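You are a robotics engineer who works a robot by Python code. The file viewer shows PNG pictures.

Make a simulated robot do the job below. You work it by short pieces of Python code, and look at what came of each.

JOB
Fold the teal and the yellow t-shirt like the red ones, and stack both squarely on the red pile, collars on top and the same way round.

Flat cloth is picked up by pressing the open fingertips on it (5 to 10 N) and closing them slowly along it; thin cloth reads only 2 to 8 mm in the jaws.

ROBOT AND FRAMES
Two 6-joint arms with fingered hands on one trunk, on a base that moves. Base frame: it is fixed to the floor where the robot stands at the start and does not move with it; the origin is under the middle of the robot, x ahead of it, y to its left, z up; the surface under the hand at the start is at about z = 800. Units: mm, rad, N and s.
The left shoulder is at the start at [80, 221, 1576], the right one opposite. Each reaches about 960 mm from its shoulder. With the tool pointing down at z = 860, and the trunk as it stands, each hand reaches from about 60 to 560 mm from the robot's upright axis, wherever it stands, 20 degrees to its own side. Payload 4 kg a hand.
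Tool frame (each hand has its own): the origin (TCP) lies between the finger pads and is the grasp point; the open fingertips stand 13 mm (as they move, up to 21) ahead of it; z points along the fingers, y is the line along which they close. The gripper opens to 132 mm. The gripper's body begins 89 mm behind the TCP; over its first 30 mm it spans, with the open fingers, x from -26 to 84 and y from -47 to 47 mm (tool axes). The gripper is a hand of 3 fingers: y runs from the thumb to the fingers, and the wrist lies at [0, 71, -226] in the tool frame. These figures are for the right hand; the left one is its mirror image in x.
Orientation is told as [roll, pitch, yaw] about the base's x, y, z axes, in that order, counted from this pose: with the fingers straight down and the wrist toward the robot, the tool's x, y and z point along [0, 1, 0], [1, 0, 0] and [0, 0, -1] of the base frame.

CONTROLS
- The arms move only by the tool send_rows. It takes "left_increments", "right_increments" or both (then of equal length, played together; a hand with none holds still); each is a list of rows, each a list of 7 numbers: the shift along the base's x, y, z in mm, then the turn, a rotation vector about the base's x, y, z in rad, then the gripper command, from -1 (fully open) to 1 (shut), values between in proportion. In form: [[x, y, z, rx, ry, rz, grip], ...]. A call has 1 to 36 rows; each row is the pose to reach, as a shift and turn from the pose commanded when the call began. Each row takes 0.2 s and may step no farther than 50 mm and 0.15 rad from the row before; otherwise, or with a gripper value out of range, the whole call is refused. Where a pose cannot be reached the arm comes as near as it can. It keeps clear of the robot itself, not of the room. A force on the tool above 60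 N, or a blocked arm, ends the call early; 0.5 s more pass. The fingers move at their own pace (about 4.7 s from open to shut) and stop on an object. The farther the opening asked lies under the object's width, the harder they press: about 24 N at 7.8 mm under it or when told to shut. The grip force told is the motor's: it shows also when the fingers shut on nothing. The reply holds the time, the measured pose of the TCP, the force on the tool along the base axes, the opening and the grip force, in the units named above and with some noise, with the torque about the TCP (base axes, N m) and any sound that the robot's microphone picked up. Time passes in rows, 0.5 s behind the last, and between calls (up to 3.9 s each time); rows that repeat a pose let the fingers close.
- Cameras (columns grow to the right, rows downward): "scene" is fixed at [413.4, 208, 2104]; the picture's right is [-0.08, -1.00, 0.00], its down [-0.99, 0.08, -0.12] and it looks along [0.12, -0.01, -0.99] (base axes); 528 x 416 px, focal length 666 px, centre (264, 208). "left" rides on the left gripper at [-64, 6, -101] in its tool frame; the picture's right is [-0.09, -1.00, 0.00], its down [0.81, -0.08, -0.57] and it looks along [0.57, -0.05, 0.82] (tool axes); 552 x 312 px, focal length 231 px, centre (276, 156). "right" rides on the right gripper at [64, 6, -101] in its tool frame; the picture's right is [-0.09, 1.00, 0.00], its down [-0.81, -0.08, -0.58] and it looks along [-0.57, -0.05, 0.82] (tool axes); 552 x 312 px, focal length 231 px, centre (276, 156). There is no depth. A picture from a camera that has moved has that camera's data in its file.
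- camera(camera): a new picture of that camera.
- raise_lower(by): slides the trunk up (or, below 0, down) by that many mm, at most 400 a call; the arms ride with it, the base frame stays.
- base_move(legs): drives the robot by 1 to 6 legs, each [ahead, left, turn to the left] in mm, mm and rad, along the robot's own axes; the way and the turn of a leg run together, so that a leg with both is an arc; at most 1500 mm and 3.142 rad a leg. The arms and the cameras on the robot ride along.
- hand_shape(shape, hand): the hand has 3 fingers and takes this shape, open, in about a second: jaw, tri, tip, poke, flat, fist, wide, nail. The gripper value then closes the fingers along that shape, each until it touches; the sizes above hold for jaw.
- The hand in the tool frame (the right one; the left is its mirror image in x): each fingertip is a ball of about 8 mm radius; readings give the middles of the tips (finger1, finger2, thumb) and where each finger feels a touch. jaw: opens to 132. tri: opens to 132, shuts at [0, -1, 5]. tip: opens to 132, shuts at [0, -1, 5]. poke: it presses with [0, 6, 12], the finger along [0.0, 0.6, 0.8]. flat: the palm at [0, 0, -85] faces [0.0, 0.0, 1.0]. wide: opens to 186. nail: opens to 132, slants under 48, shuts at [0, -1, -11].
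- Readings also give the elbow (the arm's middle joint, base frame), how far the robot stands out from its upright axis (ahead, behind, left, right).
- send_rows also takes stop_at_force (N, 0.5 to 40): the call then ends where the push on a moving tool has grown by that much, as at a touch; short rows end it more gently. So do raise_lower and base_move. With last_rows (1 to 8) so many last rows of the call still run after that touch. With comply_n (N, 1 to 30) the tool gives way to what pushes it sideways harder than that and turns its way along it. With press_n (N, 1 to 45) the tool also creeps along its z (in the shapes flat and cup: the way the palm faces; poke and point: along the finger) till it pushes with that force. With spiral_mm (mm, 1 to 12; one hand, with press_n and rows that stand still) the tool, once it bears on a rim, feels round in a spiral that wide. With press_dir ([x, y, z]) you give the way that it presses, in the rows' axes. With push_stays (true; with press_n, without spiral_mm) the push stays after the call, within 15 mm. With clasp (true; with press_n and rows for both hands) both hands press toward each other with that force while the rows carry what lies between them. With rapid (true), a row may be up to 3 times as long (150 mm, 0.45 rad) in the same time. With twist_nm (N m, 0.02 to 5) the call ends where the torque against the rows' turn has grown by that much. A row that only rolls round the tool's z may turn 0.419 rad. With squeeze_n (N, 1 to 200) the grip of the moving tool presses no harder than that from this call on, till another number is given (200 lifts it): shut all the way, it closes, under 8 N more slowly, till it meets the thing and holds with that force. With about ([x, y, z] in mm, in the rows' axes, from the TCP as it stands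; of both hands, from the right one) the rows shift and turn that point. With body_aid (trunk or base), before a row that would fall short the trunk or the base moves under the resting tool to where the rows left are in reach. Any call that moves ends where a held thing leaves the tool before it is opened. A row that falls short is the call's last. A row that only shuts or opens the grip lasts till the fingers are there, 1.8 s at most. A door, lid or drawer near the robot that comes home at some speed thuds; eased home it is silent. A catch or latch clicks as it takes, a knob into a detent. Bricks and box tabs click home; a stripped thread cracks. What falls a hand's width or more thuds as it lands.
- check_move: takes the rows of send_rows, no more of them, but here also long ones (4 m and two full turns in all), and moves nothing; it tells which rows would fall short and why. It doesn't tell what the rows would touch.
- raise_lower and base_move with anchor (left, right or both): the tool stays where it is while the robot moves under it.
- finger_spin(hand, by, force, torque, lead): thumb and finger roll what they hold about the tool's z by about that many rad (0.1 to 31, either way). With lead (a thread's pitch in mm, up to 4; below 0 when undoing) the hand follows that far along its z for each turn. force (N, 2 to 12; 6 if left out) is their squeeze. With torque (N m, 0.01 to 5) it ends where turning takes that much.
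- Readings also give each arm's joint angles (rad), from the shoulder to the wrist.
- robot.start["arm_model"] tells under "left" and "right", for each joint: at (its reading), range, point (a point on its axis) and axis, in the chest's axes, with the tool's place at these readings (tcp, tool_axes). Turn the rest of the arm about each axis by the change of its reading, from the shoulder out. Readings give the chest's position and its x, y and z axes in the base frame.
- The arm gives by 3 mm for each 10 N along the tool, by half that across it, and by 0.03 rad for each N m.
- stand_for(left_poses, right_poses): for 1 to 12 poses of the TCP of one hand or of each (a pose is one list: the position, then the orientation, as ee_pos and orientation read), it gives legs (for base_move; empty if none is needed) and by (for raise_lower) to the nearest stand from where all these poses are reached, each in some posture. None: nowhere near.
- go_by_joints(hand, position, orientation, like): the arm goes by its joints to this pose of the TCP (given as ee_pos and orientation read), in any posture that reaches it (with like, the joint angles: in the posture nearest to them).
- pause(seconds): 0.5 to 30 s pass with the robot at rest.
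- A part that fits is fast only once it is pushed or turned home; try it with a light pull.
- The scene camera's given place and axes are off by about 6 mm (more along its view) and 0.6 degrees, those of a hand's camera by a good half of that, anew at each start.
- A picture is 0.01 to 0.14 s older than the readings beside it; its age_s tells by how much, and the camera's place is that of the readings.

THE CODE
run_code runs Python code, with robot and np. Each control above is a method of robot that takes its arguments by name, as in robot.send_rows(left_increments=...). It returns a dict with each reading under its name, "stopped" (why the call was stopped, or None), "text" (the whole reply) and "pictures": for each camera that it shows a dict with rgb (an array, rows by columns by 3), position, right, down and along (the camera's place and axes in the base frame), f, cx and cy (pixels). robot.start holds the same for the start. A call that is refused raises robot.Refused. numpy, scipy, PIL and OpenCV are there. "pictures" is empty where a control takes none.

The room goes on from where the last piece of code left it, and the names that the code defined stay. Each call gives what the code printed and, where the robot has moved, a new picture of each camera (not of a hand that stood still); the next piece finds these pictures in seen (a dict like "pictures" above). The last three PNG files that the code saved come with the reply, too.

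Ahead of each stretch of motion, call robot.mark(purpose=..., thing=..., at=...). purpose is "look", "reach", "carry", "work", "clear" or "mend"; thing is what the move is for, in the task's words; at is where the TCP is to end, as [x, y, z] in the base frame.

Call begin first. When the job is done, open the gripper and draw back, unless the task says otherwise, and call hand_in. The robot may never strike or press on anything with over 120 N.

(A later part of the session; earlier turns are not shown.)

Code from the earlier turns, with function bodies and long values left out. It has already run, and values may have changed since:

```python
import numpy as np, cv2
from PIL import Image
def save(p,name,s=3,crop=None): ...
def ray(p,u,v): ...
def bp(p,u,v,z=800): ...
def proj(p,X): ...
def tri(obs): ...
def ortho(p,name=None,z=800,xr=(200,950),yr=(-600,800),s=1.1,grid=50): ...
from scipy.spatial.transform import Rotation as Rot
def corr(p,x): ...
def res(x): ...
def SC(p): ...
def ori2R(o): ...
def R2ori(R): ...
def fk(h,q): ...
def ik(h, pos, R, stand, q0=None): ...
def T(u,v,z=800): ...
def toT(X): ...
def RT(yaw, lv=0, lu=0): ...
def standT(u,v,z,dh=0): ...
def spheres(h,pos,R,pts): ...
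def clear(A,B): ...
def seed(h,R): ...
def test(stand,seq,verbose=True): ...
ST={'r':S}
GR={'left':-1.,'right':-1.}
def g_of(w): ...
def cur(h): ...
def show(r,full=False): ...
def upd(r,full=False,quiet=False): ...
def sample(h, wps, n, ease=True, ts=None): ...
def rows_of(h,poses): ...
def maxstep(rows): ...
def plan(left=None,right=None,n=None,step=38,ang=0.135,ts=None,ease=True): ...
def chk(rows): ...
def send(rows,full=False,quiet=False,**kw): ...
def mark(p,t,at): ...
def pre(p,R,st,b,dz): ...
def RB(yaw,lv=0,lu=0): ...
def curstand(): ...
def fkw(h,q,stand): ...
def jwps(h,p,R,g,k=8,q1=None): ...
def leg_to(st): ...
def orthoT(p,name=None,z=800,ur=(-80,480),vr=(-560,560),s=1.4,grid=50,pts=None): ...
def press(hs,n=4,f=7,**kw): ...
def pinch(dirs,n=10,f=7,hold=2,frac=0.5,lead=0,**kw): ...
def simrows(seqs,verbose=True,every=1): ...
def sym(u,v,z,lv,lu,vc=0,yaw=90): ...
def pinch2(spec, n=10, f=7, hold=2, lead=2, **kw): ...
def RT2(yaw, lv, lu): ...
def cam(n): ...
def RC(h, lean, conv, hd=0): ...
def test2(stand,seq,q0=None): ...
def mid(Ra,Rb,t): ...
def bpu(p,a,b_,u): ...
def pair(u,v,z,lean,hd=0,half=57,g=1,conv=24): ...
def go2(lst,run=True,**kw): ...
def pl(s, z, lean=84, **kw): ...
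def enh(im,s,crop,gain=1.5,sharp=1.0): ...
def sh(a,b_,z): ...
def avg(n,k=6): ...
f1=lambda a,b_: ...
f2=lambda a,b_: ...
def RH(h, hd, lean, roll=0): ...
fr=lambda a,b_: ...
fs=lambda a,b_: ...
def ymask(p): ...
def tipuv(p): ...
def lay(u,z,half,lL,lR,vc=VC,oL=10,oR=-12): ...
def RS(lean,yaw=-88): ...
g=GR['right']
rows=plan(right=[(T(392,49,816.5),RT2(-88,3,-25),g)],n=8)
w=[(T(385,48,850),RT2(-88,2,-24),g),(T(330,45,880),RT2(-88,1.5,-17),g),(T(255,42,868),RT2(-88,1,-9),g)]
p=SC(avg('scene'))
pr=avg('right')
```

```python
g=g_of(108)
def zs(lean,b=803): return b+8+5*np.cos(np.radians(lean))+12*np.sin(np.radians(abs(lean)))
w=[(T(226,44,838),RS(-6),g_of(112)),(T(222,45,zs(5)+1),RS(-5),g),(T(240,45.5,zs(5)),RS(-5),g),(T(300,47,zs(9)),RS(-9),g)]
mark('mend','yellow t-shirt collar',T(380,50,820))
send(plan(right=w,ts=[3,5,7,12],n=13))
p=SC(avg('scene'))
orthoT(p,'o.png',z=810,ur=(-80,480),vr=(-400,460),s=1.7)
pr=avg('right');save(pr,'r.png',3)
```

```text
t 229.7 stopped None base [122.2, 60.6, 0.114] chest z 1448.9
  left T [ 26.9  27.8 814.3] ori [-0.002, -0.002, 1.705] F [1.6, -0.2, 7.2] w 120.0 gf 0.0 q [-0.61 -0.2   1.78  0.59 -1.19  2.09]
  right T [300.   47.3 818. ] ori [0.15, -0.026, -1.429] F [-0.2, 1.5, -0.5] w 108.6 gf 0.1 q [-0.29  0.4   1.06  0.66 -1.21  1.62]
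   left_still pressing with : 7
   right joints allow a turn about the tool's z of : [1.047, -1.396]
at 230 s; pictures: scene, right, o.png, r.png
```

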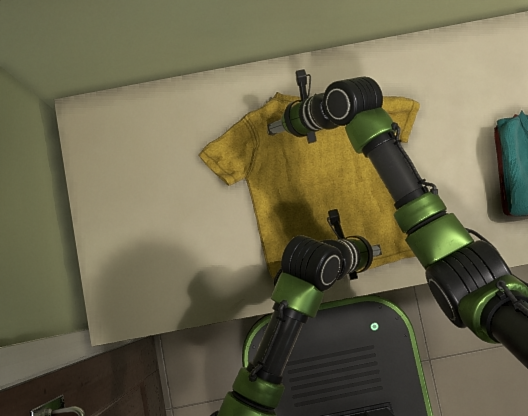

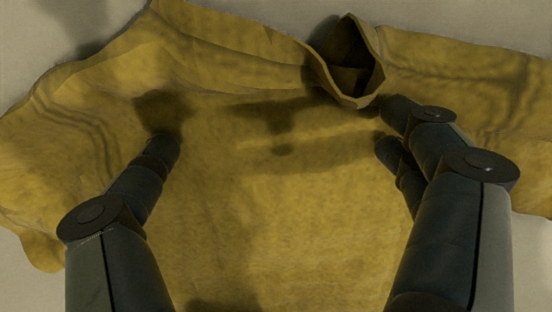

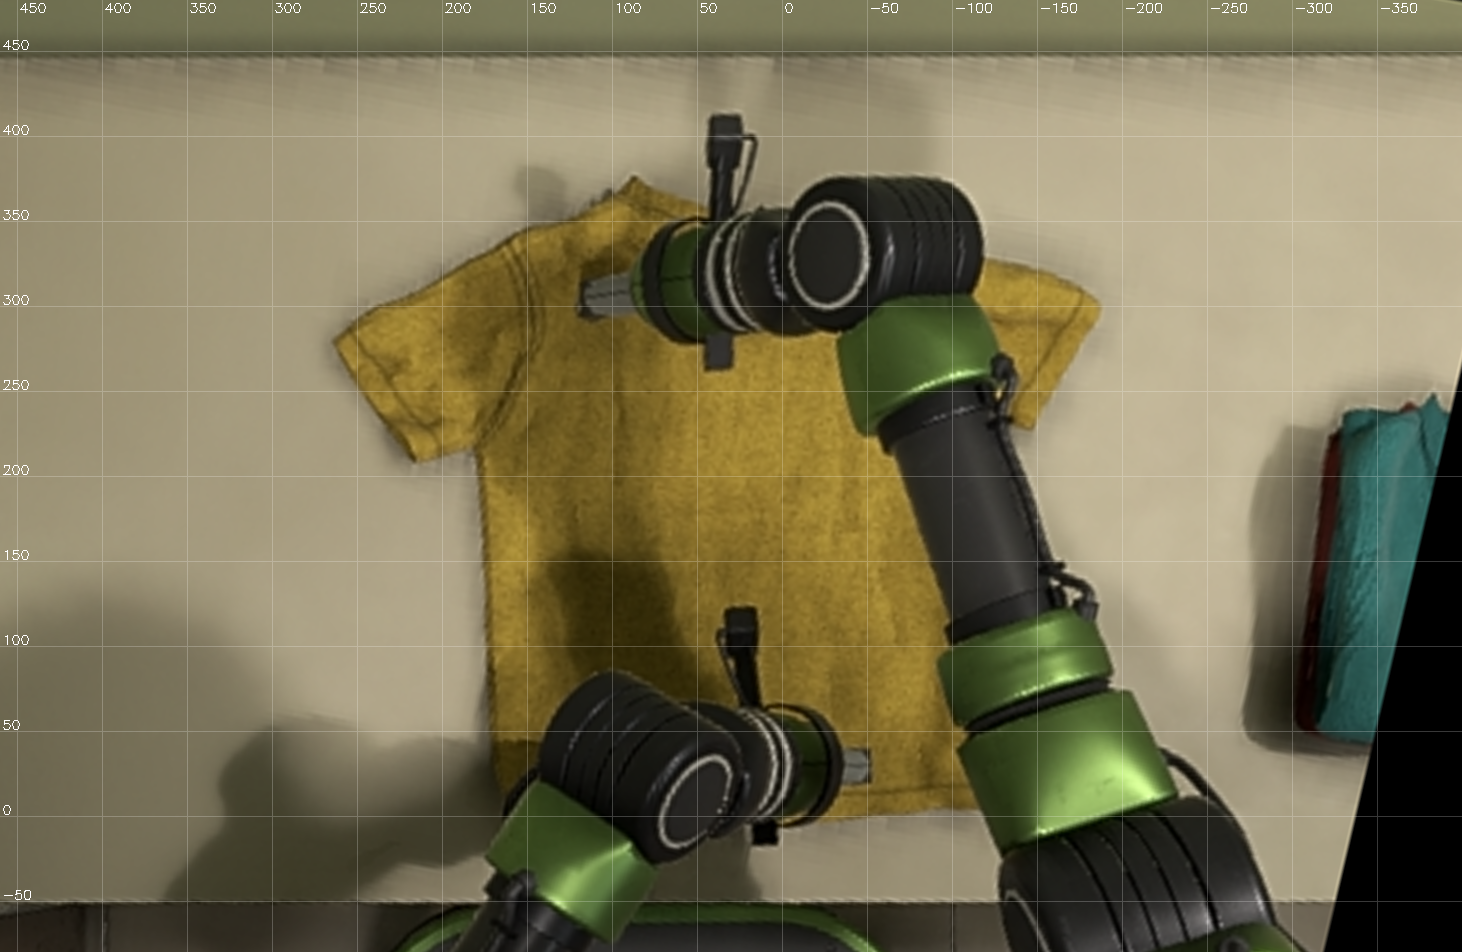

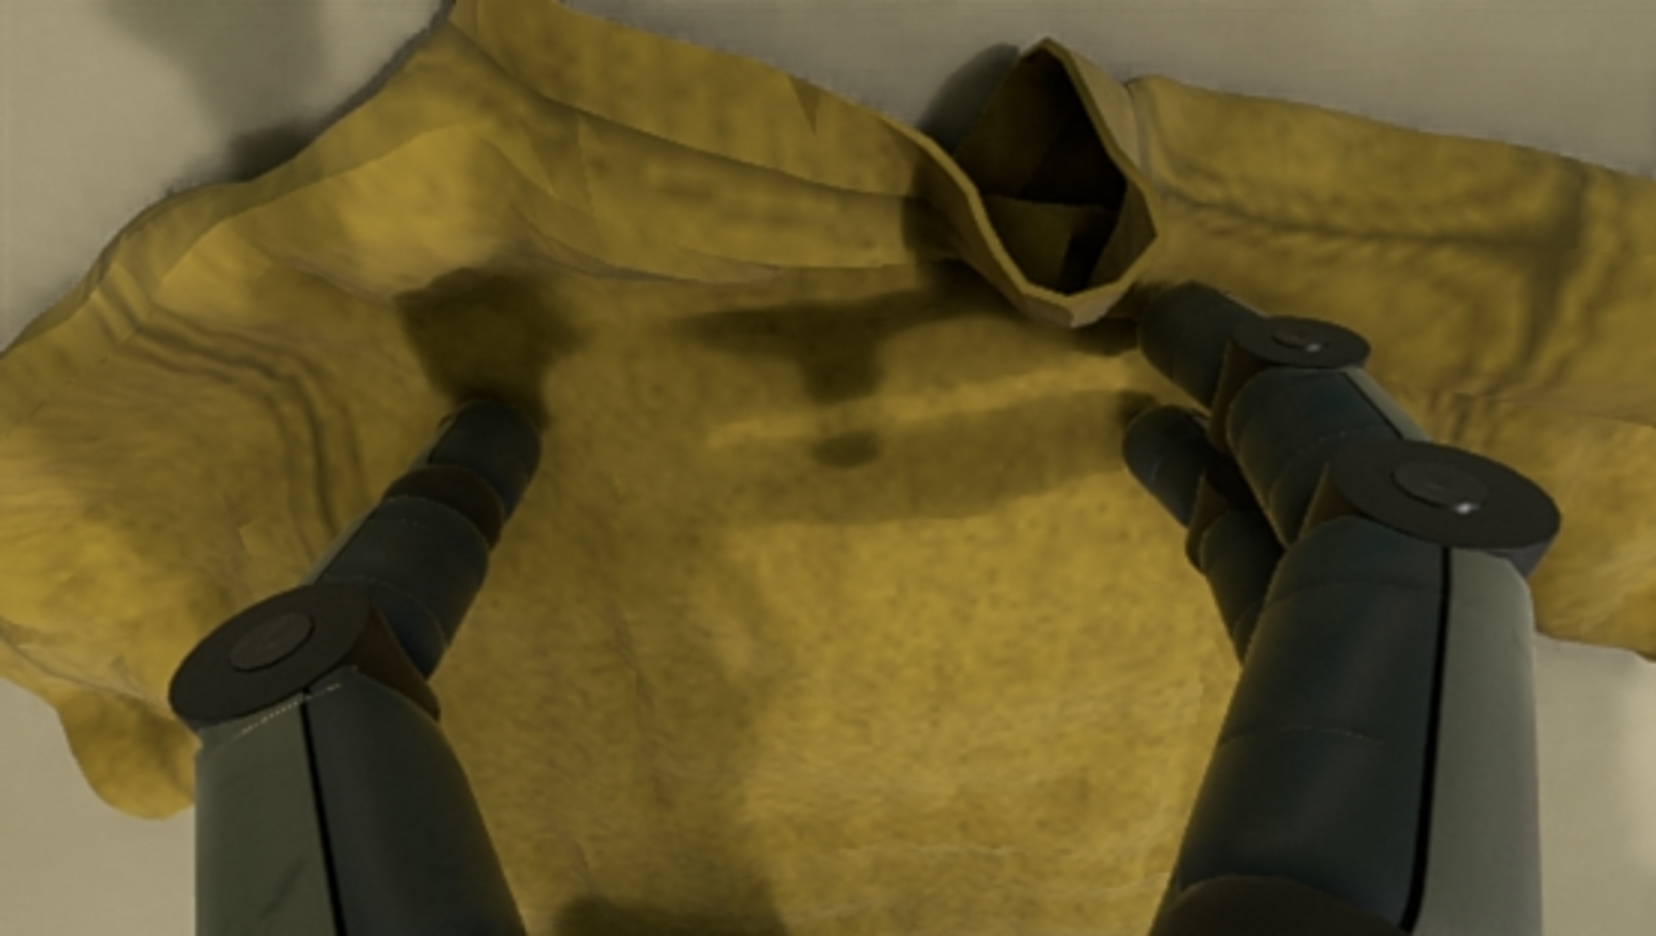

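```python
w=[(T(345,48,zs(15)),RS(-15),g),(T(384,49,zs(23)+2),RS(-23),g),(T(388,40,850),RS(-24),g_of(98)),(T(345,-60,895),RT2(-88,-2,-16),g_of(66)),(T(290,-175,895),RT2(-90,-4,-8),g_of(36))]
ts=[4,8,10.5,16,22]
rows=plan(right=w,ts=ts,n=22);print(maxstep(rows['right']))
c=chk(rows)
simrows([{'right':x} for x in sample('right',w,22,True,ts)],every=2)
```

```text
(np.float64(32.126926643813455), np.float64(0.04378432586402331))
rows [22] check: every row is in reach
right fingertips at the last pose, as now bent (base frame): [[760.0, -159.0, 886.0], [736.0, -162.0, 884.0], [734.0, -37.0, 895.0]]
0  l e=0 q=[-0.61 -0.2   1.78  0.59 -1.19  2.09] wall=338 wr=[  25.   99. 1042.] r e=0 q=[-0.29  0.4   1.05  0.66 -1.2   1.61] wall=81 wr=[ 270.  -19. 1043.] clr 88
2  l e=0 q=[-0.61 -0.2   1.78  0.59 -1.19  2.09] wall=338 wr=[  25.   99. 1042.] r e=0 q=[-0.29  0.42  1.02  0.66 -1.17  1.58] wall=71 wr=[ 276.  -18. 1042.] clr 91
4  l e=0 q=[-0.61 -0.2   1.78  0.59 -1.19  2.09] wall=338 wr=[  25.   99. 1042.] r e=0 q=[-0.29  0.46  0.95  0.66 -1.09  1.53] wall=54 wr=[ 286.  -16. 1040.] clr 96
6  l e=0 q=[-0.61 -0.2   1.78  0.59 -1.19  2.09] wall=338 wr=[  25.   99. 1042.] r e=0 q=[-0.29  0.51  0.86  0.67 -1.    1.45] wall=35 wr=[ 296.  -14. 1036.] clr 102
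8  l e=0 q=[-0.61 -0.2   1.78  0.59 -1.19  2.09] wall=338 wr=[  25.   99. 1042.] r e=0 q=[-0.29  0.52  0.85  0.67 -0.93  1.4 ] wall=27 wr=[ 298.  -13. 1036.] clr 102
10  l e=0 q=[-0.61 -0.2   1.78  0.59 -1.19  2.09] wall=338 wr=[  25.   99. 1042.] r e=0 q=[-0.26  0.48  1.    0.64 -1.04  1.46] wall=25 wr=[ 299.  -26. 1065.] clr 110
12  l e=0 q=[-0.61 -0.2   1.78  0.59 -1.19  2.09] wall=338 wr=[  25.   99. 1042.] r e=0 q=[-0.17  0.41  1.19  0.67 -1.24  1.49] wall=35 wr=[ 296.  -77. 1095.] clr 132
14  l e=0 q=[-0.61 -0.2   1.78  0.59 -1.19  2.09] wall=338 wr=[  25.   99. 1042.] r e=0 q=[-0.06  0.36  1.32  0.72 -1.42  1.48] wall=52 wr=[ 286. -138. 1110.] clr 158
16  l e=0 q=[-0.61 -0.2   1.78  0.59 -1.19  2.09] wall=338 wr=[  25.   99. 1042.] r e=0 q=[ 0.04  0.32  1.37  0.75 -1.54  1.47] wall=67 wr=[ 276. -189. 1112.] clr 179
18  l e=0 q=[-0.61 -0.2   1.78  0.59 -1.19  2.09] wall=338 wr=[  25.   99. 1042.] r e=0 q=[ 0.14  0.31  1.4   0.77 -1.64  1.45] wall=82 wr=[ 266. -234. 1113.] clr 197
20  l e=0 q=[-0.61 -0.2   1.78  0.59 -1.19  2.09] wall=338 wr=[  25.   99. 1042.] r e=0 q=[ 0.19  0.3   1.41  0.78 -1.69  1.44] wall=90 wr=[ 260. -258. 1113.] clr 204
at 230 s; pictures: scene
```

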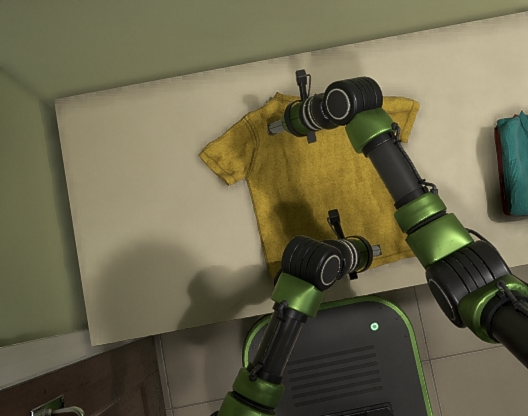

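```python
mark('mend','yellow t-shirt collar',T(290,-175,895))
send(rows)
p=SC(avg('scene'))
orthoT(p,'o.png',z=805,ur=(-80,480),vr=(-400,460),s=1.7)
pr=avg('right');save(pr,'r.png',2)
orthoT(pr,'or.png',z=805,ur=(-60,420),vr=(-350,220),s=2)
```

```text
t 235.4 stopped None base [122.2, 60.6, 0.114] chest z 1448.9
  left T [ 26.7  27.8 814.2] ori [-0.002, -0.004, 1.705] F [1.6, 0.7, 7.2] w 119.7 gf 0.0 q [-0.61 -0.2   1.78  0.59 -1.19  2.09]
  right T [ 290.6 -174.5  895.1] ori [0.148, 0.065, -1.456] F [0.8, 1.9, -0.9] w 35.4 gf 0.0 q [ 0.19  0.3   1.42  0.78 -1.69  1.44]
   left_still pressing with : 7
   right joints allow a turn about the tool's z of : [1.396, -0.524]
at 235 s; pictures: scene, right, o.png, r.png, or.png
```

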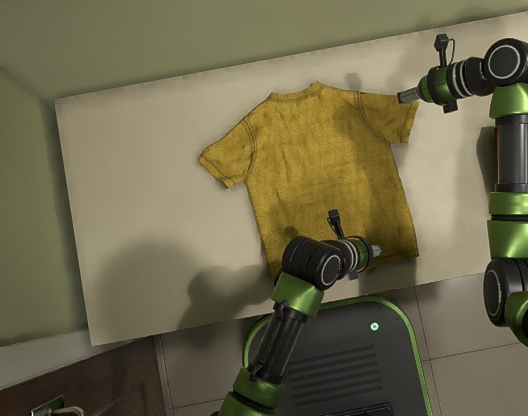

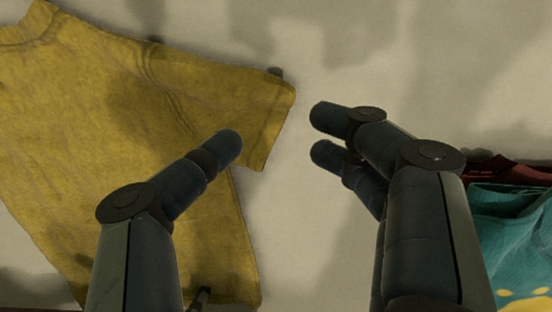

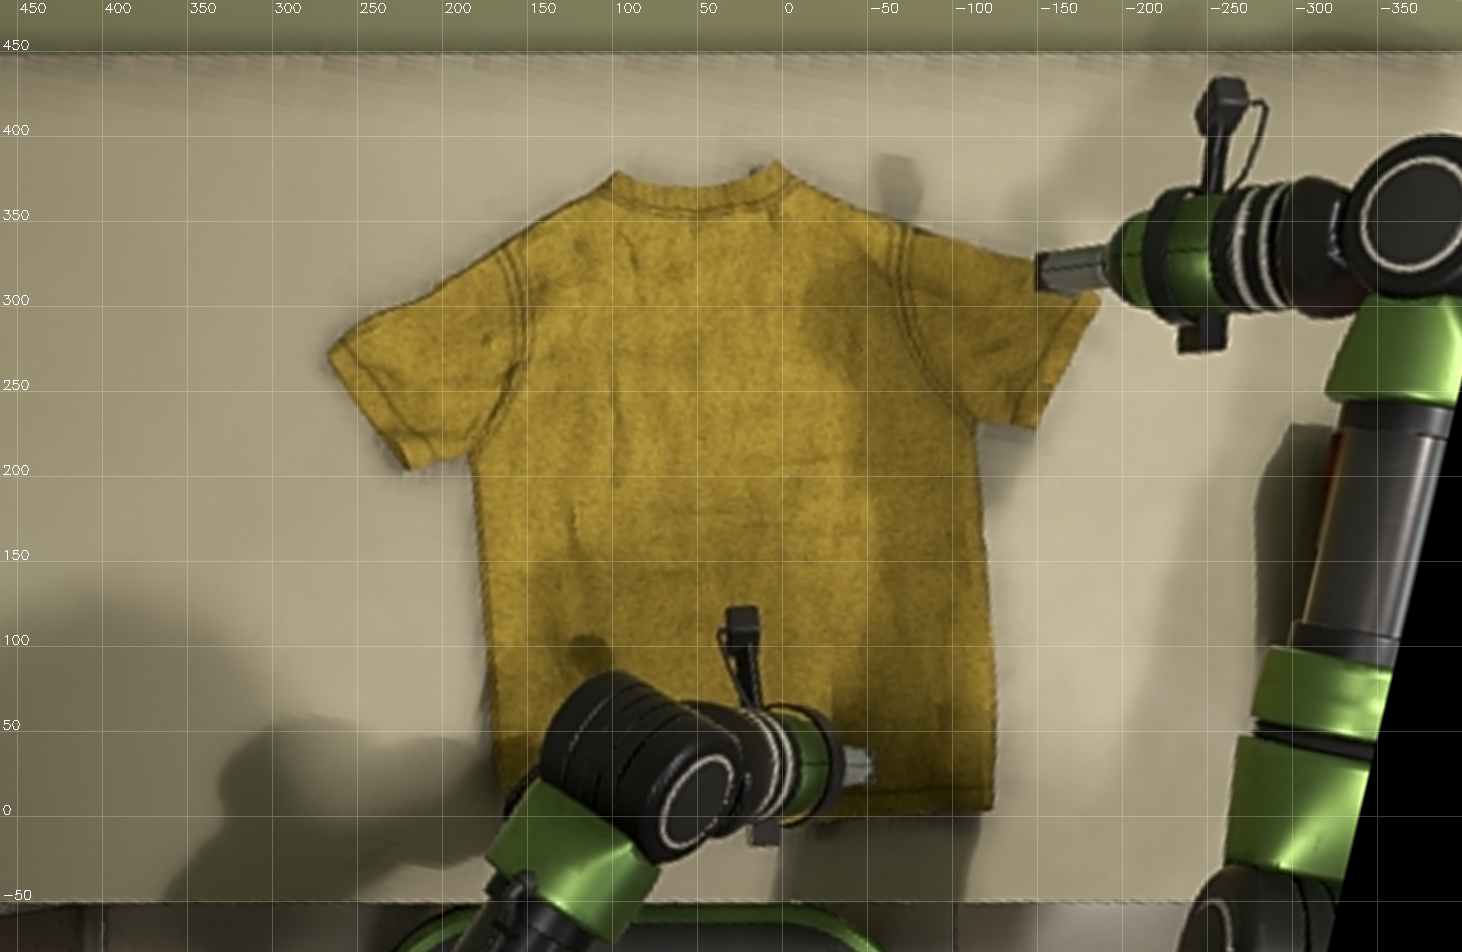

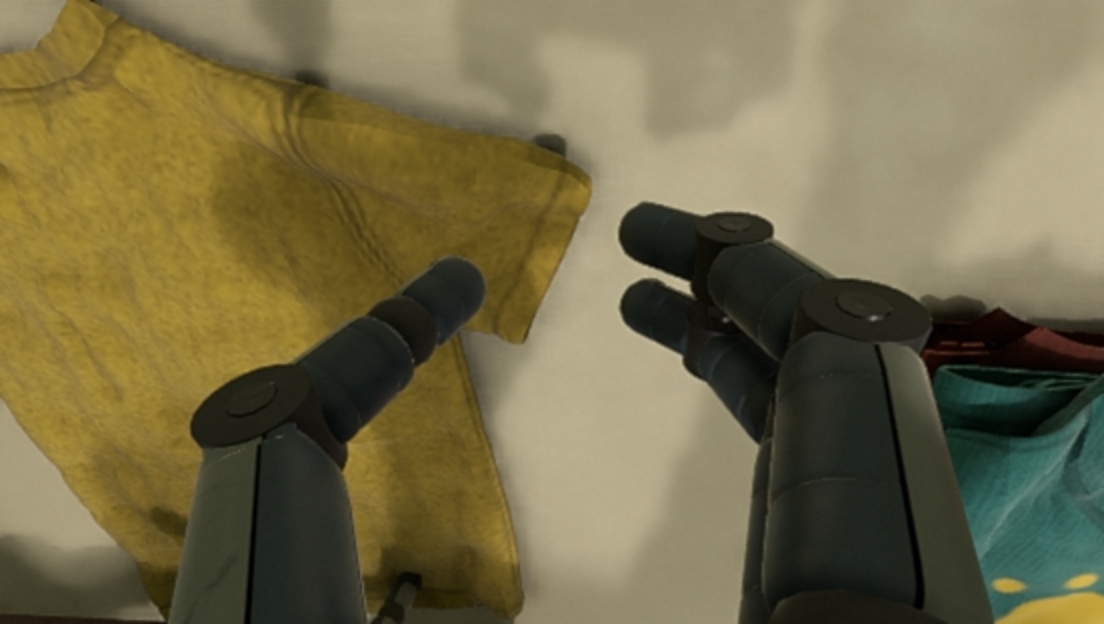

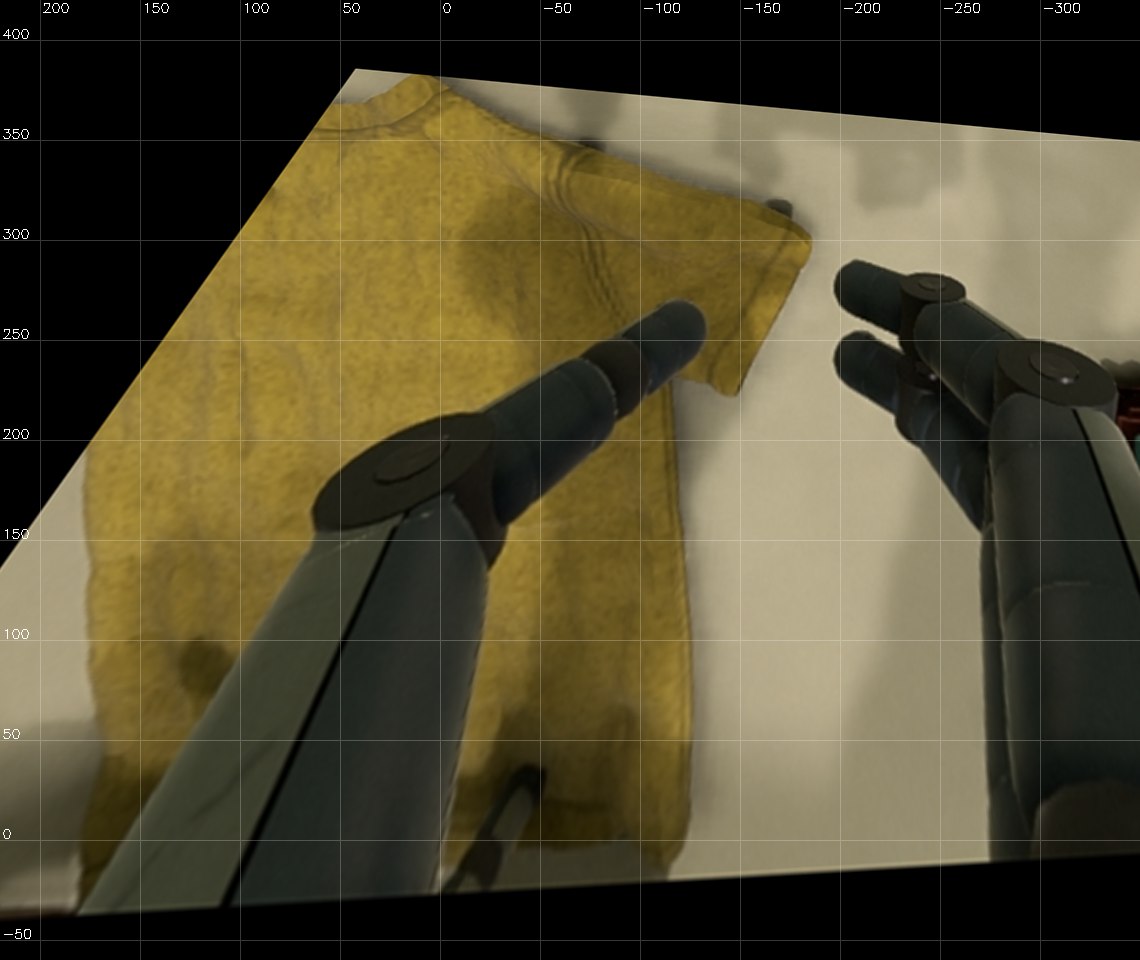

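```python
SF={'o':np.array([-3,19.5]),'h':4.0}
def Sh(a,b,z=800):
    c,s=np.cos(np.radians(SF['h'])),np.sin(np.radians(SF['h']))
    return T(SF['o'][0]+a*c-b*s,SF['o'][1]+a*s+b*c,z)
def toS(P):
    t=toT(P);c,s=np.cos(np.radians(SF['h'])),np.sin(np.radians(SF['h']));d=t[:2]-SF['o']
    return np.array([d[0]*c+d[1]*s,-d[0]*s+d[1]*c,t[2]])
def RZ(R): return Rot.from_euler('z',np.radians(SF['h'])).as_matrix()@R
def EA(): return Sh(1,0)-Sh(0,0)
def EB(): return Sh(0,1)-Sh(0,0)
def P_(a,b,z,yaw,lv=0,lu=0,g=1,two=False): return (Sh(a,b,z),RZ(RT2(yaw,lv,lu) if two else RT(yaw,lv,lu)),g)
def orthoS(p,name=None,z=803,ar=(-60,440),br=(-280,280),s=2.2,grid=20,pts=None,gain=1):
    W=int((br[1]-br[0])*s);H=int((ar[1]-ar[0])*s)
    bb,aa=np.meshgrid(br[1]-np.arange(W)/s,ar[1]-np.arange(H)/s)
    X=Sh(0,0,z)+aa[...,None]*EA()+bb[...,None]*EB()
    uv=proj(p,X).astype(np.float32)
    a=(X-np.array(p['position']))@np.array(p['along']);uv[a<1]=-100
    im=cv2.remap(np.clip(np.asarray(p['rgb'],float)*gain,0,255).astype(np.uint8),uv[...,0]-0.5,uv[...,1]-0.5,cv2.INTER_CUBIC)
    ov=im.copy()
    us=range(int(np.ceil(ar[0]/grid))*grid,ar[1],grid);vs=range(int(np.ceil(br[0]/grid))*grid,br[1],grid)
    for x in us: r=int((ar[1]-x)*s);cv2.line(ov,(0,r),(W,r),(255,255,255),1)
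    for y in vs: c=int((br[1]-y)*s);cv2.line(ov,(c,0),(c,H),(255,255,255) if y else (255,0,255),1)
    im=cv2.addWeighted(ov,0.2,im,0.8,0)
    for x in us: r=int((ar[1]-x)*s);cv2.putText(im,str(x),(2,r-2),0,0.4,(255,255,255),1)
    for y in vs[::2]: c=int((br[1]-y)*s);cv2.putText(im,str(y),(c+2,12),0,0.4,(255,255,255),1)
    if name: Image.fromarray(im).save(name)
    return im
orthoS(p,'s.png')
seq=[{'left':P_(20,-121,816,90),'right':P_(278,-197,816,-90)},
{'left':P_(20,-90,842,90,20),'right':P_(278,-98,888,-90,15)},
{'left':P_(20,-66,832,90,45),'right':P_(278,-8,838,-90,35)},
{'left':P_(278,197,816,90),'right':P_(20,115,816,-90)},
{'left':P_(278,89,890,90,-15,-2),'right':P_(20,81,843,-90,-20)},
{'left':P_(278,-2,840,90,-33,-6),'right':P_(20,54,832,-90,-45)},
{'left':P_(340,61,820,79,6,-9),'right':P_(340,-61,820,-79,-6,-9)},
{'left':P_(190,56,945,81,6,-45,two=True),'right':P_(190,-56,945,-81,-6,-45,two=True)},
{'left':P_(150,56,895,81,6,-84,two=True),'right':P_(150,-56,895,-81,-6,-84,two=True)},
{'left':P_(46,56,850,81,6,-87,two=True),'right':P_(46,-56,850,-81,-6,-87,two=True)},
{'left':P_(-35,80,862,83,6,-72,two=True),'right':P_(-35,-80,862,-83,-6,-72,two=True)}]
simrows(seq)
q0={h:np.array(ST['r'][h+'_joint angles']) for h in('left','right')}
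for st in [standT(-365,0,1380,4),standT(-365,10,1449,4),standT(-420,0,1420,4)]:
    print(st);test2(st,seq,q0)
```

```text
0  l e=0 q=[-0.89  0.02  1.56  0.45 -1.03  2.4 ] wall=341 wr=[  21.  -29. 1042.] r e=0 q=[ 0.12  0.41  1.03  0.68 -1.59  1.35] wall=78 wr=[ 293. -228. 1042.] clr 87
1  l e=0 q=[-0.69 -0.18  1.73  0.91 -0.93  1.99] wall=346 wr=[  13.   74. 1030.] r e=0 q=[-0.19  0.37  1.33  0.43 -1.64  1.75] wall=86 wr=[ 282.  -69. 1124.] clr 98
2  l e=0 q=[-0.44 -0.26  1.53  1.63 -1.07  1.28] wall=350 wr=[  7. 164. 942.] r e=0 q=[-0.5   0.56  0.85  0.08 -1.38  1.99] wall=95 wr=[ 270.  102. 1063.] clr 134
3  l e=0 q=[ 0.06  0.3   1.2   0.7  -1.52  1.52] wall=106 wr=[ 256.  306. 1042.] r e=0 q=[-0.77 -0.12  1.71  0.56 -1.15  2.17] wall=357 wr=[  14.   65. 1042.] clr 120
4  l e=0 q=[-0.28  0.34  1.39  0.4  -1.55  1.92] wall=100 wr=[ 259.  137. 1126.] r e=0 q=[-0.48 -0.27  1.81  1.02 -1.2   1.77] wall=352 wr=[  21.  -42. 1031.] clr 129
5  l e=0 q=[-0.56  0.57  0.85  0.05 -1.27  2.15] wall=99 wr=[ 255.  -28. 1067.] r e=0 q=[-0.14 -0.27  1.54  1.51 -1.47  1.28] wall=347 wr=[  28. -134.  942.] clr 124
6  l e=0 q=[-0.15  0.48  0.9   0.8  -1.3   1.33] wall=52 wr=[ 304.  195. 1037.] r e=0 q=[-0.1   0.55  0.79  0.8  -1.39  1.18] wall=43 wr=[ 326. -111. 1036.] clr 55
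7  l e=0 q=[-0.38 -0.28  2.04  0.6  -0.97  1.37] wall=249 wr=[  31.  171. 1106.] r e=0 q=[-0.15 -0.27  2.03  0.8  -1.19  1.08] wall=242 wr=[  52. -126. 1106.] clr 45
8  l e=0 q=[-0.63 -0.42  1.61 -0.51  0.24  2.  ] wall=289 wr=[-78. 164. 929.] r e=0 q=[-0.21 -0.45  1.63  1.8  -0.66 -0.47] wall=281 wr=[ -57. -134.  929.] clr 45
9  l e=0 q=[-1.22 -0.47  1.44  0.86  0.64  0.81] wall=393 wr=[-183.  156.  872.] r e=0 q=[-0.46 -0.59  1.48  2.44 -0.65 -1.12] wall=385 wr=[-162. -141.  872.] clr 45
10  l e=0 q=[-1.85 -0.63  1.74  1.64  1.    0.51] wall=475 wr=[-253.  176.  937.] r e=0 q=[ 0.2  -0.85  1.78  1.6  -1.02 -0.44] wall=464 wr=[-229. -170.  937.] clr 93
(np.float64(70.29950819058024), np.float64(5.847110907306487), np.float64(0.17453292519943298), 1380)
0  l e=0 q=[-0.74  0.07  1.7   0.52 -1.3   2.3 ] wr=[  21.  -29. 1042.] r e=0 q=[ 0.09  0.52  1.07  0.7  -1.64  1.51] wr=[ 293. -228. 1042.] clr 83
1  l e=0 q=[-0.52 -0.09  1.85  0.92 -1.23  2.02] wr=[  13.   74. 1030.] r e=0 q=[-0.19  0.55  1.26  0.43 -1.71  1.84] wr=[ 282.  -69. 1124.] clr 92
2  l e=0 q=[-0.27 -0.17  1.67  1.5  -1.3   1.52] wr=[  7. 164. 942.] r e=0 q=[-0.46  0.77  0.68  0.08 -1.42  2.02] wr=[ 270.  102. 1063.] clr 130
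3  l e=0 q=[ 0.07  0.51  1.07  0.7  -1.63  1.53] wr=[ 256.  306. 1042.] r e=0 q=[-0.71  0.04  1.73  0.53 -1.32  2.27] wr=[  14.   65. 1042.] clr 93
4  l e=0 q=[-0.23  0.54  1.28  0.42 -1.67  1.86] wr=[ 259.  137. 1126.] r e=0 q=[-0.47 -0.12  1.87  0.94 -1.28  1.99] wr=[  21.  -42. 1031.] clr 97
5  l e=0 q=[-0.5   0.69  0.84  0.07 -1.39  2.03] wr=[ 255.  -28. 1067.] r e=0 q=[-0.2  -0.19  1.68  1.5  -1.37  1.51] wr=[  28. -134.  942.] clr 116
6  l e=0 q=[-0.12  0.7   0.74  0.8  -1.4   1.31] wr=[ 304.  195. 1037.] r e=0 q=[-0.1   0.69  0.75  0.79 -1.42  1.3 ] wr=[ 326. -111. 1036.] clr 55
7  l e=0 q=[-0.23 -0.09  2.07  0.67 -1.27  1.35] wr=[  31.  171. 1106.] r e=0 q=[-0.2  -0.09  2.07  0.69 -1.29  1.32] wr=[  52. -126. 1106.] clr 45
8  l e=0 q=[-0.34 -0.38  1.8   1.49 -0.46 -0.03] wr=[-78. 164. 929.] r e=0 q=[-0.3  -0.39  1.8   1.49 -0.5  -0.05] wr=[ -57. -134.  929.] clr 45
9  l e=0 q=[-0.61 -0.55  1.72  2.52 -0.32 -1.08] wr=[-183.  156.  872.] r e=0 q=[-0.54 -0.57  1.73  2.36 -0.37 -0.94] wr=[-162. -141.  872.] clr 45
10  l e=3 q=[-0.84 -0.8   2.02  2.86 -0.06 -1.15] wr=[-251.  180.  938.] r e=0 q=[-0.79 -0.81  2.02  2.54 -0.09 -0.85] wr=[-229. -170.  937.] clr 93
(np.float64(69.2542235579037), np.float64(15.79232986098922), np.float64(0.17453292519943298), 1449)
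0  l e=0 q=[-0.76  0.09  1.47  0.55 -1.11  2.2 ] wr=[  21.  -29. 1042.] r e=0 q=[ 0.11  0.58  0.75  0.7  -1.46  1.34] wr=[ 293. -228. 1042.] clr 119
1  l e=0 q=[-0.55 -0.08  1.63  0.98 -1.1   1.85] wr=[  13.   74. 1030.] r e=0 q=[-0.17  0.53  1.08  0.43 -1.54  1.75] wr=[ 282.  -69. 1124.] clr 120
2  l e=0 q=[-0.3  -0.11  1.4   1.57 -1.26  1.3 ] wr=[  7. 164. 942.] r e=7 q=[-0.45  0.91  0.21  0.1  -1.06  1.97] wr=[ 262.   97. 1067.] clr 135
3  l e=0 q=[ 0.06  0.57  0.77  0.7  -1.44  1.38] wr=[ 256.  306. 1042.] r e=114 q=[-0.64  0.84  0.03  0.8  -1.04  1.75] wr=[145. 149. 982.] clr 62
4  l e=0 q=[-0.24  0.53  1.09  0.42 -1.49  1.8 ] wr=[ 259.  137. 1126.] r e=132 q=[-0.3   0.71  0.03  1.33 -1.46  1.08] wr=[179. -34. 914.] clr 75
5  l e=2 q=[-0.51  0.91  0.21  0.08 -0.97  2.01] wr=[ 253.  -27. 1067.] r e=84 q=[-0.09  0.53  0.03  1.61 -1.76  0.64] wr=[ 100. -144.  836.] clr 122
6  l e=9 q=[-0.14  0.86  0.21  0.89 -1.12  1.03] wr=[ 292.  194. 1040.] r e=7 q=[-0.09  0.86  0.21  0.87 -1.16  1.  ] wr=[ 317. -111. 1039.] clr 55
7  l e=193 q=[ 0.08  0.76  0.03  1.39 -1.57 -0.04] wr=[202. 309. 941.] r e=192 q=[ 0.15  0.76  0.03  1.35 -1.62 -0.06] wr=[ 236. -246.  940.] clr 45
8  l e=99 q=[-0.38  0.35  0.03  2.71 -1.39 -1.6 ] wr=[-52. 156. 780.] r e=101 q=[-0.23  0.34  0.03  2.54 -1.44 -1.55] wr=[ -28. -130.  777.] clr 45
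9  l e=82 q=[-0.56  0.2   0.03  2.86 -1.5  -1.71] wr=[-163.  164.  748.] r e=83 q=[-0.48  0.18  0.03  2.83 -1.52 -1.71] wr=[-150. -132.  745.] clr 45
10  l e=134 q=[-0.63  0.07  0.03  2.86 -1.64 -1.59] wr=[-241.  201.  734.] r e=133 q=[-0.56  0.05  0.03  2.86 -1.66 -1.6 ] wr=[-228. -176.  733.] clr 93
(np.float64(15.600803945325254), np.float64(0.09804542758553936), np.float64(0.17453292519943298), 1420)
0  l e=0 q=[-0.67  0.19  1.43  0.57 -1.21  2.15] wr=[  21.  -29. 1042.] r e=2 q=[ 0.09  0.91  0.21  0.73 -1.29  1.21] wr=[ 290. -228. 1042.] clr 146
1  l e=0 q=[-0.46  0.04  1.59  0.98 -1.21  1.87] wr=[  13.   74. 1030.] r e=0 q=[-0.17  0.74  0.8   0.43 -1.48  1.71] wr=[ 282.  -69. 1124.] clr 131
2  l e=0 q=[-0.24 -0.    1.37  1.53 -1.32  1.39] wr=[  7. 164. 942.] r e=28 q=[-0.42  0.97  0.21  0.11 -1.05  1.91] wr=[ 236.   81. 1075.] clr 135
3  l e=1 q=[ 0.06  0.91  0.21  0.74 -1.27  1.23] wr=[ 254.  306. 1042.] r e=101 q=[-0.59  0.92  0.03  0.78 -1.08  1.75] wr=[135. 137. 995.] clr 76
4  l e=0 q=[-0.21  0.73  0.83  0.42 -1.45  1.74] wr=[ 259.  137. 1126.] r e=120 q=[-0.29  0.82  0.03  1.26 -1.44  1.19] wr=[174. -25. 939.] clr 67
5  l e=19 q=[-0.46  0.96  0.21  0.1  -0.98  1.93] wr=[ 230.  -15. 1074.] r e=79 q=[-0.1   0.63  0.03  1.6  -1.73  0.75] wr=[ 106. -140.  850.] clr 112
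6  l e=31 q=[-0.13  0.92  0.21  0.87 -1.09  1.04] wr=[ 261.  190. 1047.] r e=30 q=[-0.1   0.92  0.21  0.87 -1.12  1.02] wr=[ 284. -112. 1046.] clr 55
7  l e=176 q=[ 0.02  0.96  0.03  1.2  -1.51  0.36] wr=[ 240.  281. 1022.] r e=176 q=[ 0.07  0.95  0.03  1.2  -1.54  0.31] wr=[ 269. -214. 1015.] clr 45
8  l e=103 q=[-0.27  0.44  0.03  2.57 -1.35 -1.51] wr=[-42. 162. 777.] r e=104 q=[-0.2   0.43  0.03  2.48 -1.38 -1.48] wr=[ -19. -133.  775.] clr 45
9  l e=92 q=[-0.47  0.28  0.03  2.81 -1.46 -1.68] wr=[-161.  146.  733.] r e=93 q=[-0.36  0.26  0.03  2.7  -1.49 -1.66] wr=[-140. -132.  731.] clr 45
10  l e=147 q=[-0.54  0.15  0.03  2.86 -1.61 -1.6 ] wr=[-244.  170.  713.] r e=148 q=[-0.36  0.14  0.03  2.67 -1.64 -1.57] wr=[-219. -168.  711.] clr 93
at 235 s; pictures: s.png
```

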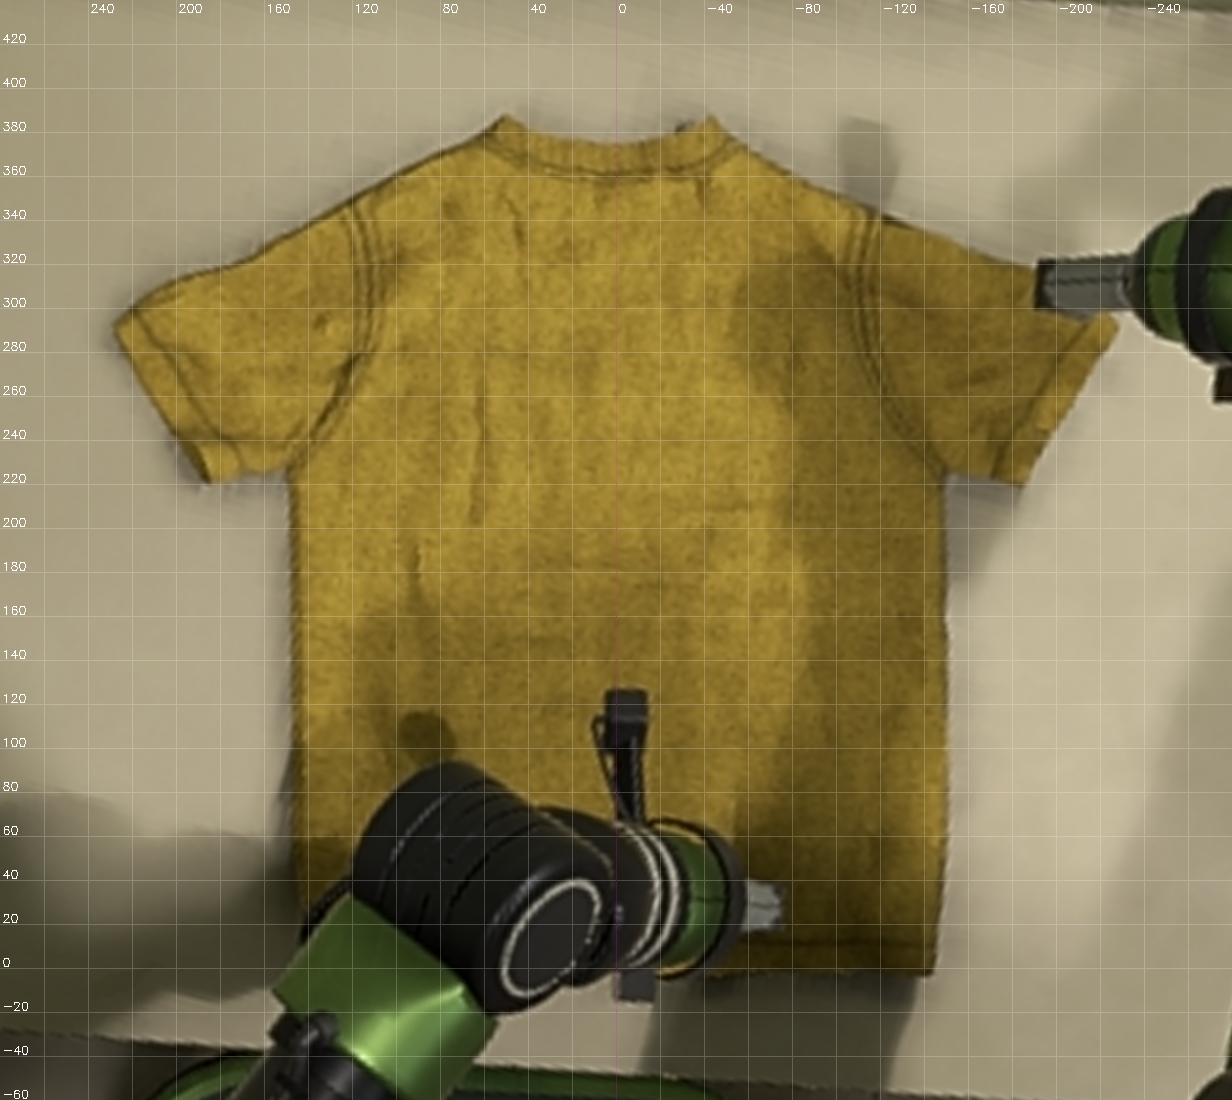

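```python
mark('reach','yellow t-shirt, right hem corner and sleeve',Sh(274,-197,820))
wl=[P_(30,6,845,88,g=g_of(108)),P_(25,-70,862,89,g=g_of(66)),P_(21,-119,845,90,g=g_of(36)),P_(20,-120,834,90,g=g_of(28))]
wr=[P_(278,-212,890,-93,-3,-7,g=g_of(35)),P_(276,-204,868,-91,-1,-3,g=g_of(30)),P_(274,-198,845,-90,g=g_of(30)),P_(274,-197,834,-90,g=g_of(30))]
rows=plan(left=wl,right=wr,n=18,ts=np.array([3,9,15,18.]))
c=chk(rows)
if 'short' not in c['text']:
    send(rows)
    pl_=avg('left');pr=avg('right');p=SC(avg('scene'))
    a=orthoS(pl_,z=803,ar=(-40,80),br=(-190,-50),s=5);b=orthoS(pr,z=803,ar=(210,330),br=(-260,-120),s=5)
    Image.fromarray(np.hstack([a,b])).save('h.png');orthoS(p,'s.png')
```

```text
rows [18, 18] check: every row is in reach
left fingertips at the last pose, as now bent (base frame): [[468.0, 19.0, 826.0], [444.0, 14.0, 826.0], [480.0, -118.0, 827.0]]
right fingertips at the last pose, as now bent (base frame): [[748.0, -107.0, 829.0], [724.0, -111.0, 828.0], [727.0, -57.0, 830.0]]
t 239.9 stopped None base [122.2, 60.6, 0.114] chest z 1448.8
  left T [ 23.8 -98.5 831. ] ori [-0.003, 0.0, 1.742] F [1.2, -0.3, 0.2] w 26.1 gf 0.1 q [-0.89  0.01  1.62  0.44 -1.07  2.42]
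  right T [ 283.7 -158.1  834.1] ori [-0.004, 0.007, -1.398] F [-0.2, 1.0, 0.2] w 31.2 gf 0.1 q [ 0.12  0.39  1.13  0.69 -1.65  1.4 ]
   left joints allow a turn about the tool's z of : [1.571, -0.349]
   right joints allow a turn about the tool's z of : [1.396, -1.047]
at 240 s; pictures: scene, right, left, h.png, s.png
```

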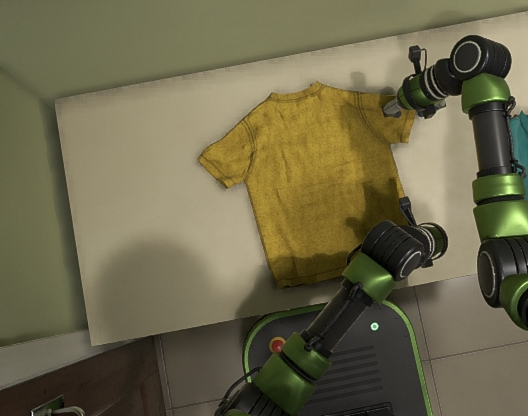

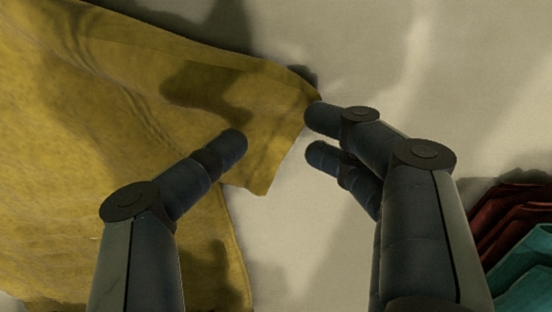

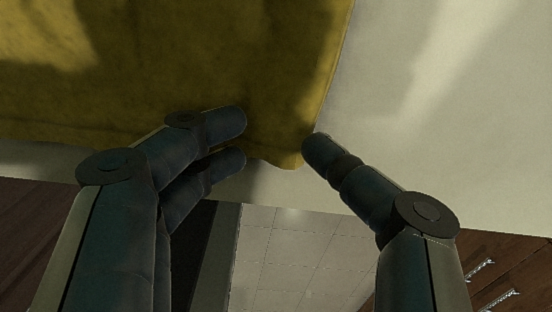

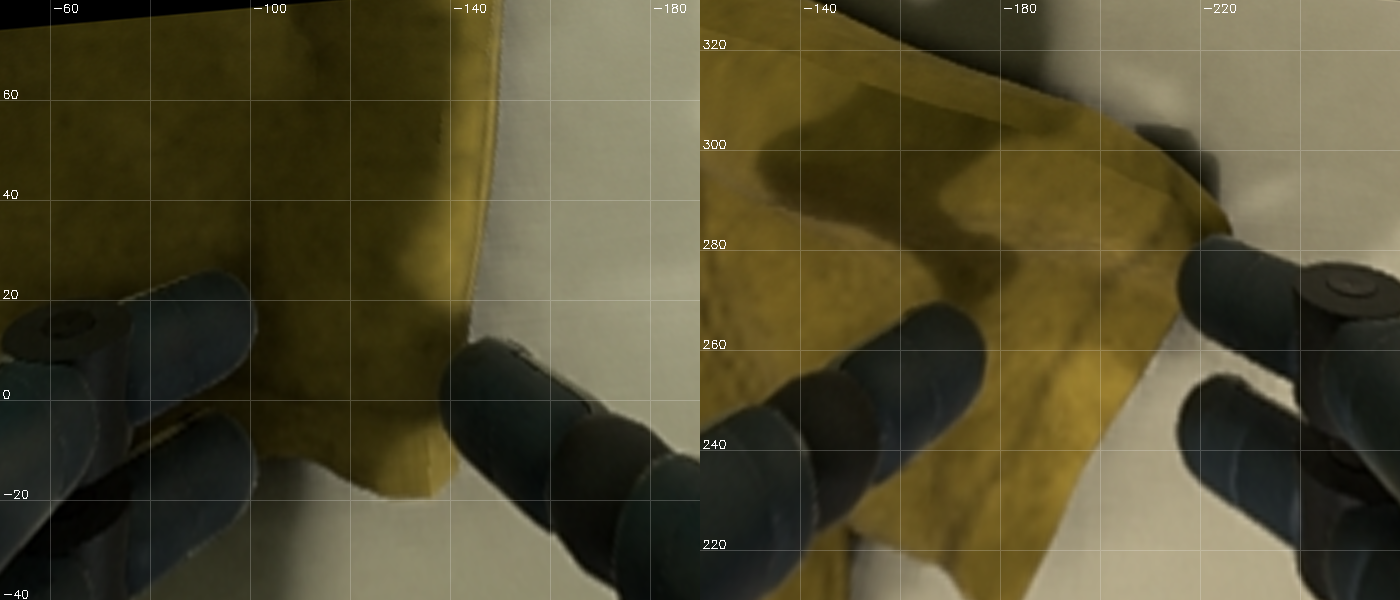

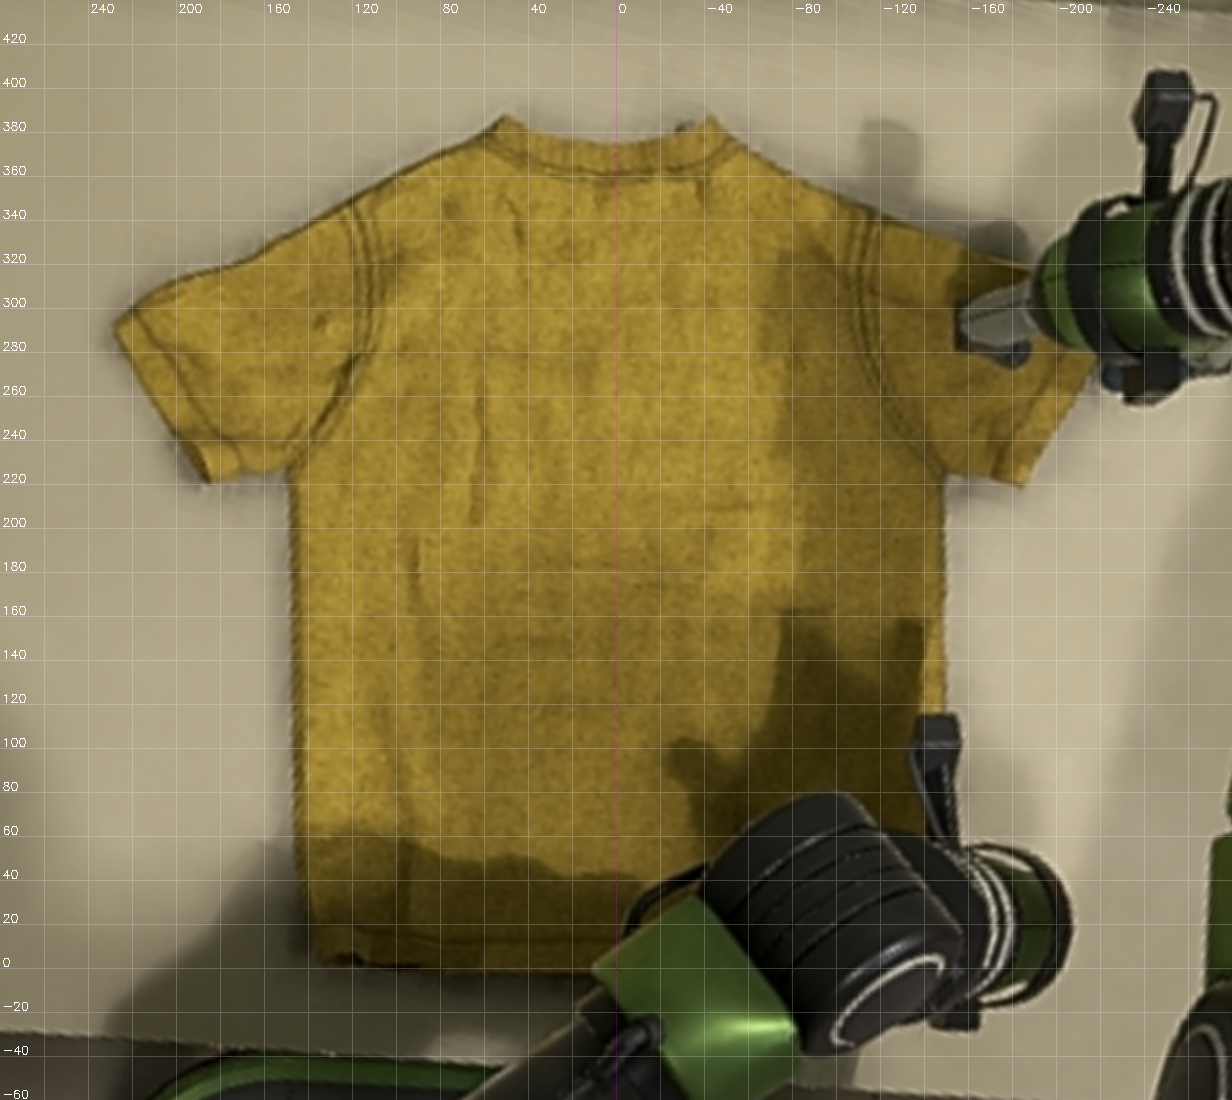

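```python
send(plan(left=[P_(20,-120,820,90,g=GR['left'])],right=[P_(274,-197,820,-90,g=GR['right'])],n=3),quiet=True)
mark('work','yellow t-shirt, pinch right hem corner and sleeve',Sh(274,-184,815))
r=pinch({'left':EB(),'right':EB()},n=9,lead=4)
print(toS(cur('left')[0]),toS(cur('right')[0]))
p=SC(avg('scene'));orthoS(p,'s.png')
```

```text
t 244.3 stopped None base [122.2, 60.6, 0.114] chest z 1448.9
  left T [ 25.9 -88.8 813. ] ori [0.0, 0.011, 1.752] F [1.5, -2.9, 8.2] w 9.0 gf 24.7 q [-0.86 -0.    1.58  0.47 -1.03  2.37]
  right T [ 284.  -144.9  812.5] ori [0.005, -0.007, -1.398] F [-0.6, -1.2, 7.0] w 8.7 gf 24.0 q [ 0.09  0.39  1.06  0.68 -1.57  1.38]
   left_mean force : [1.06, -2.89, 8.27]
   right_mean force : [-0.54, -1.29, 7.28]
   left joints allow a turn about the tool's z of : [1.745, -0.349]
   right joints allow a turn about the tool's z of : [1.396, -4.538]
[  21.236 -110.039  813.   ] [ 274.846 -184.001  812.5  ]
at 244 s; pictures: scene, right, left, s.png
```

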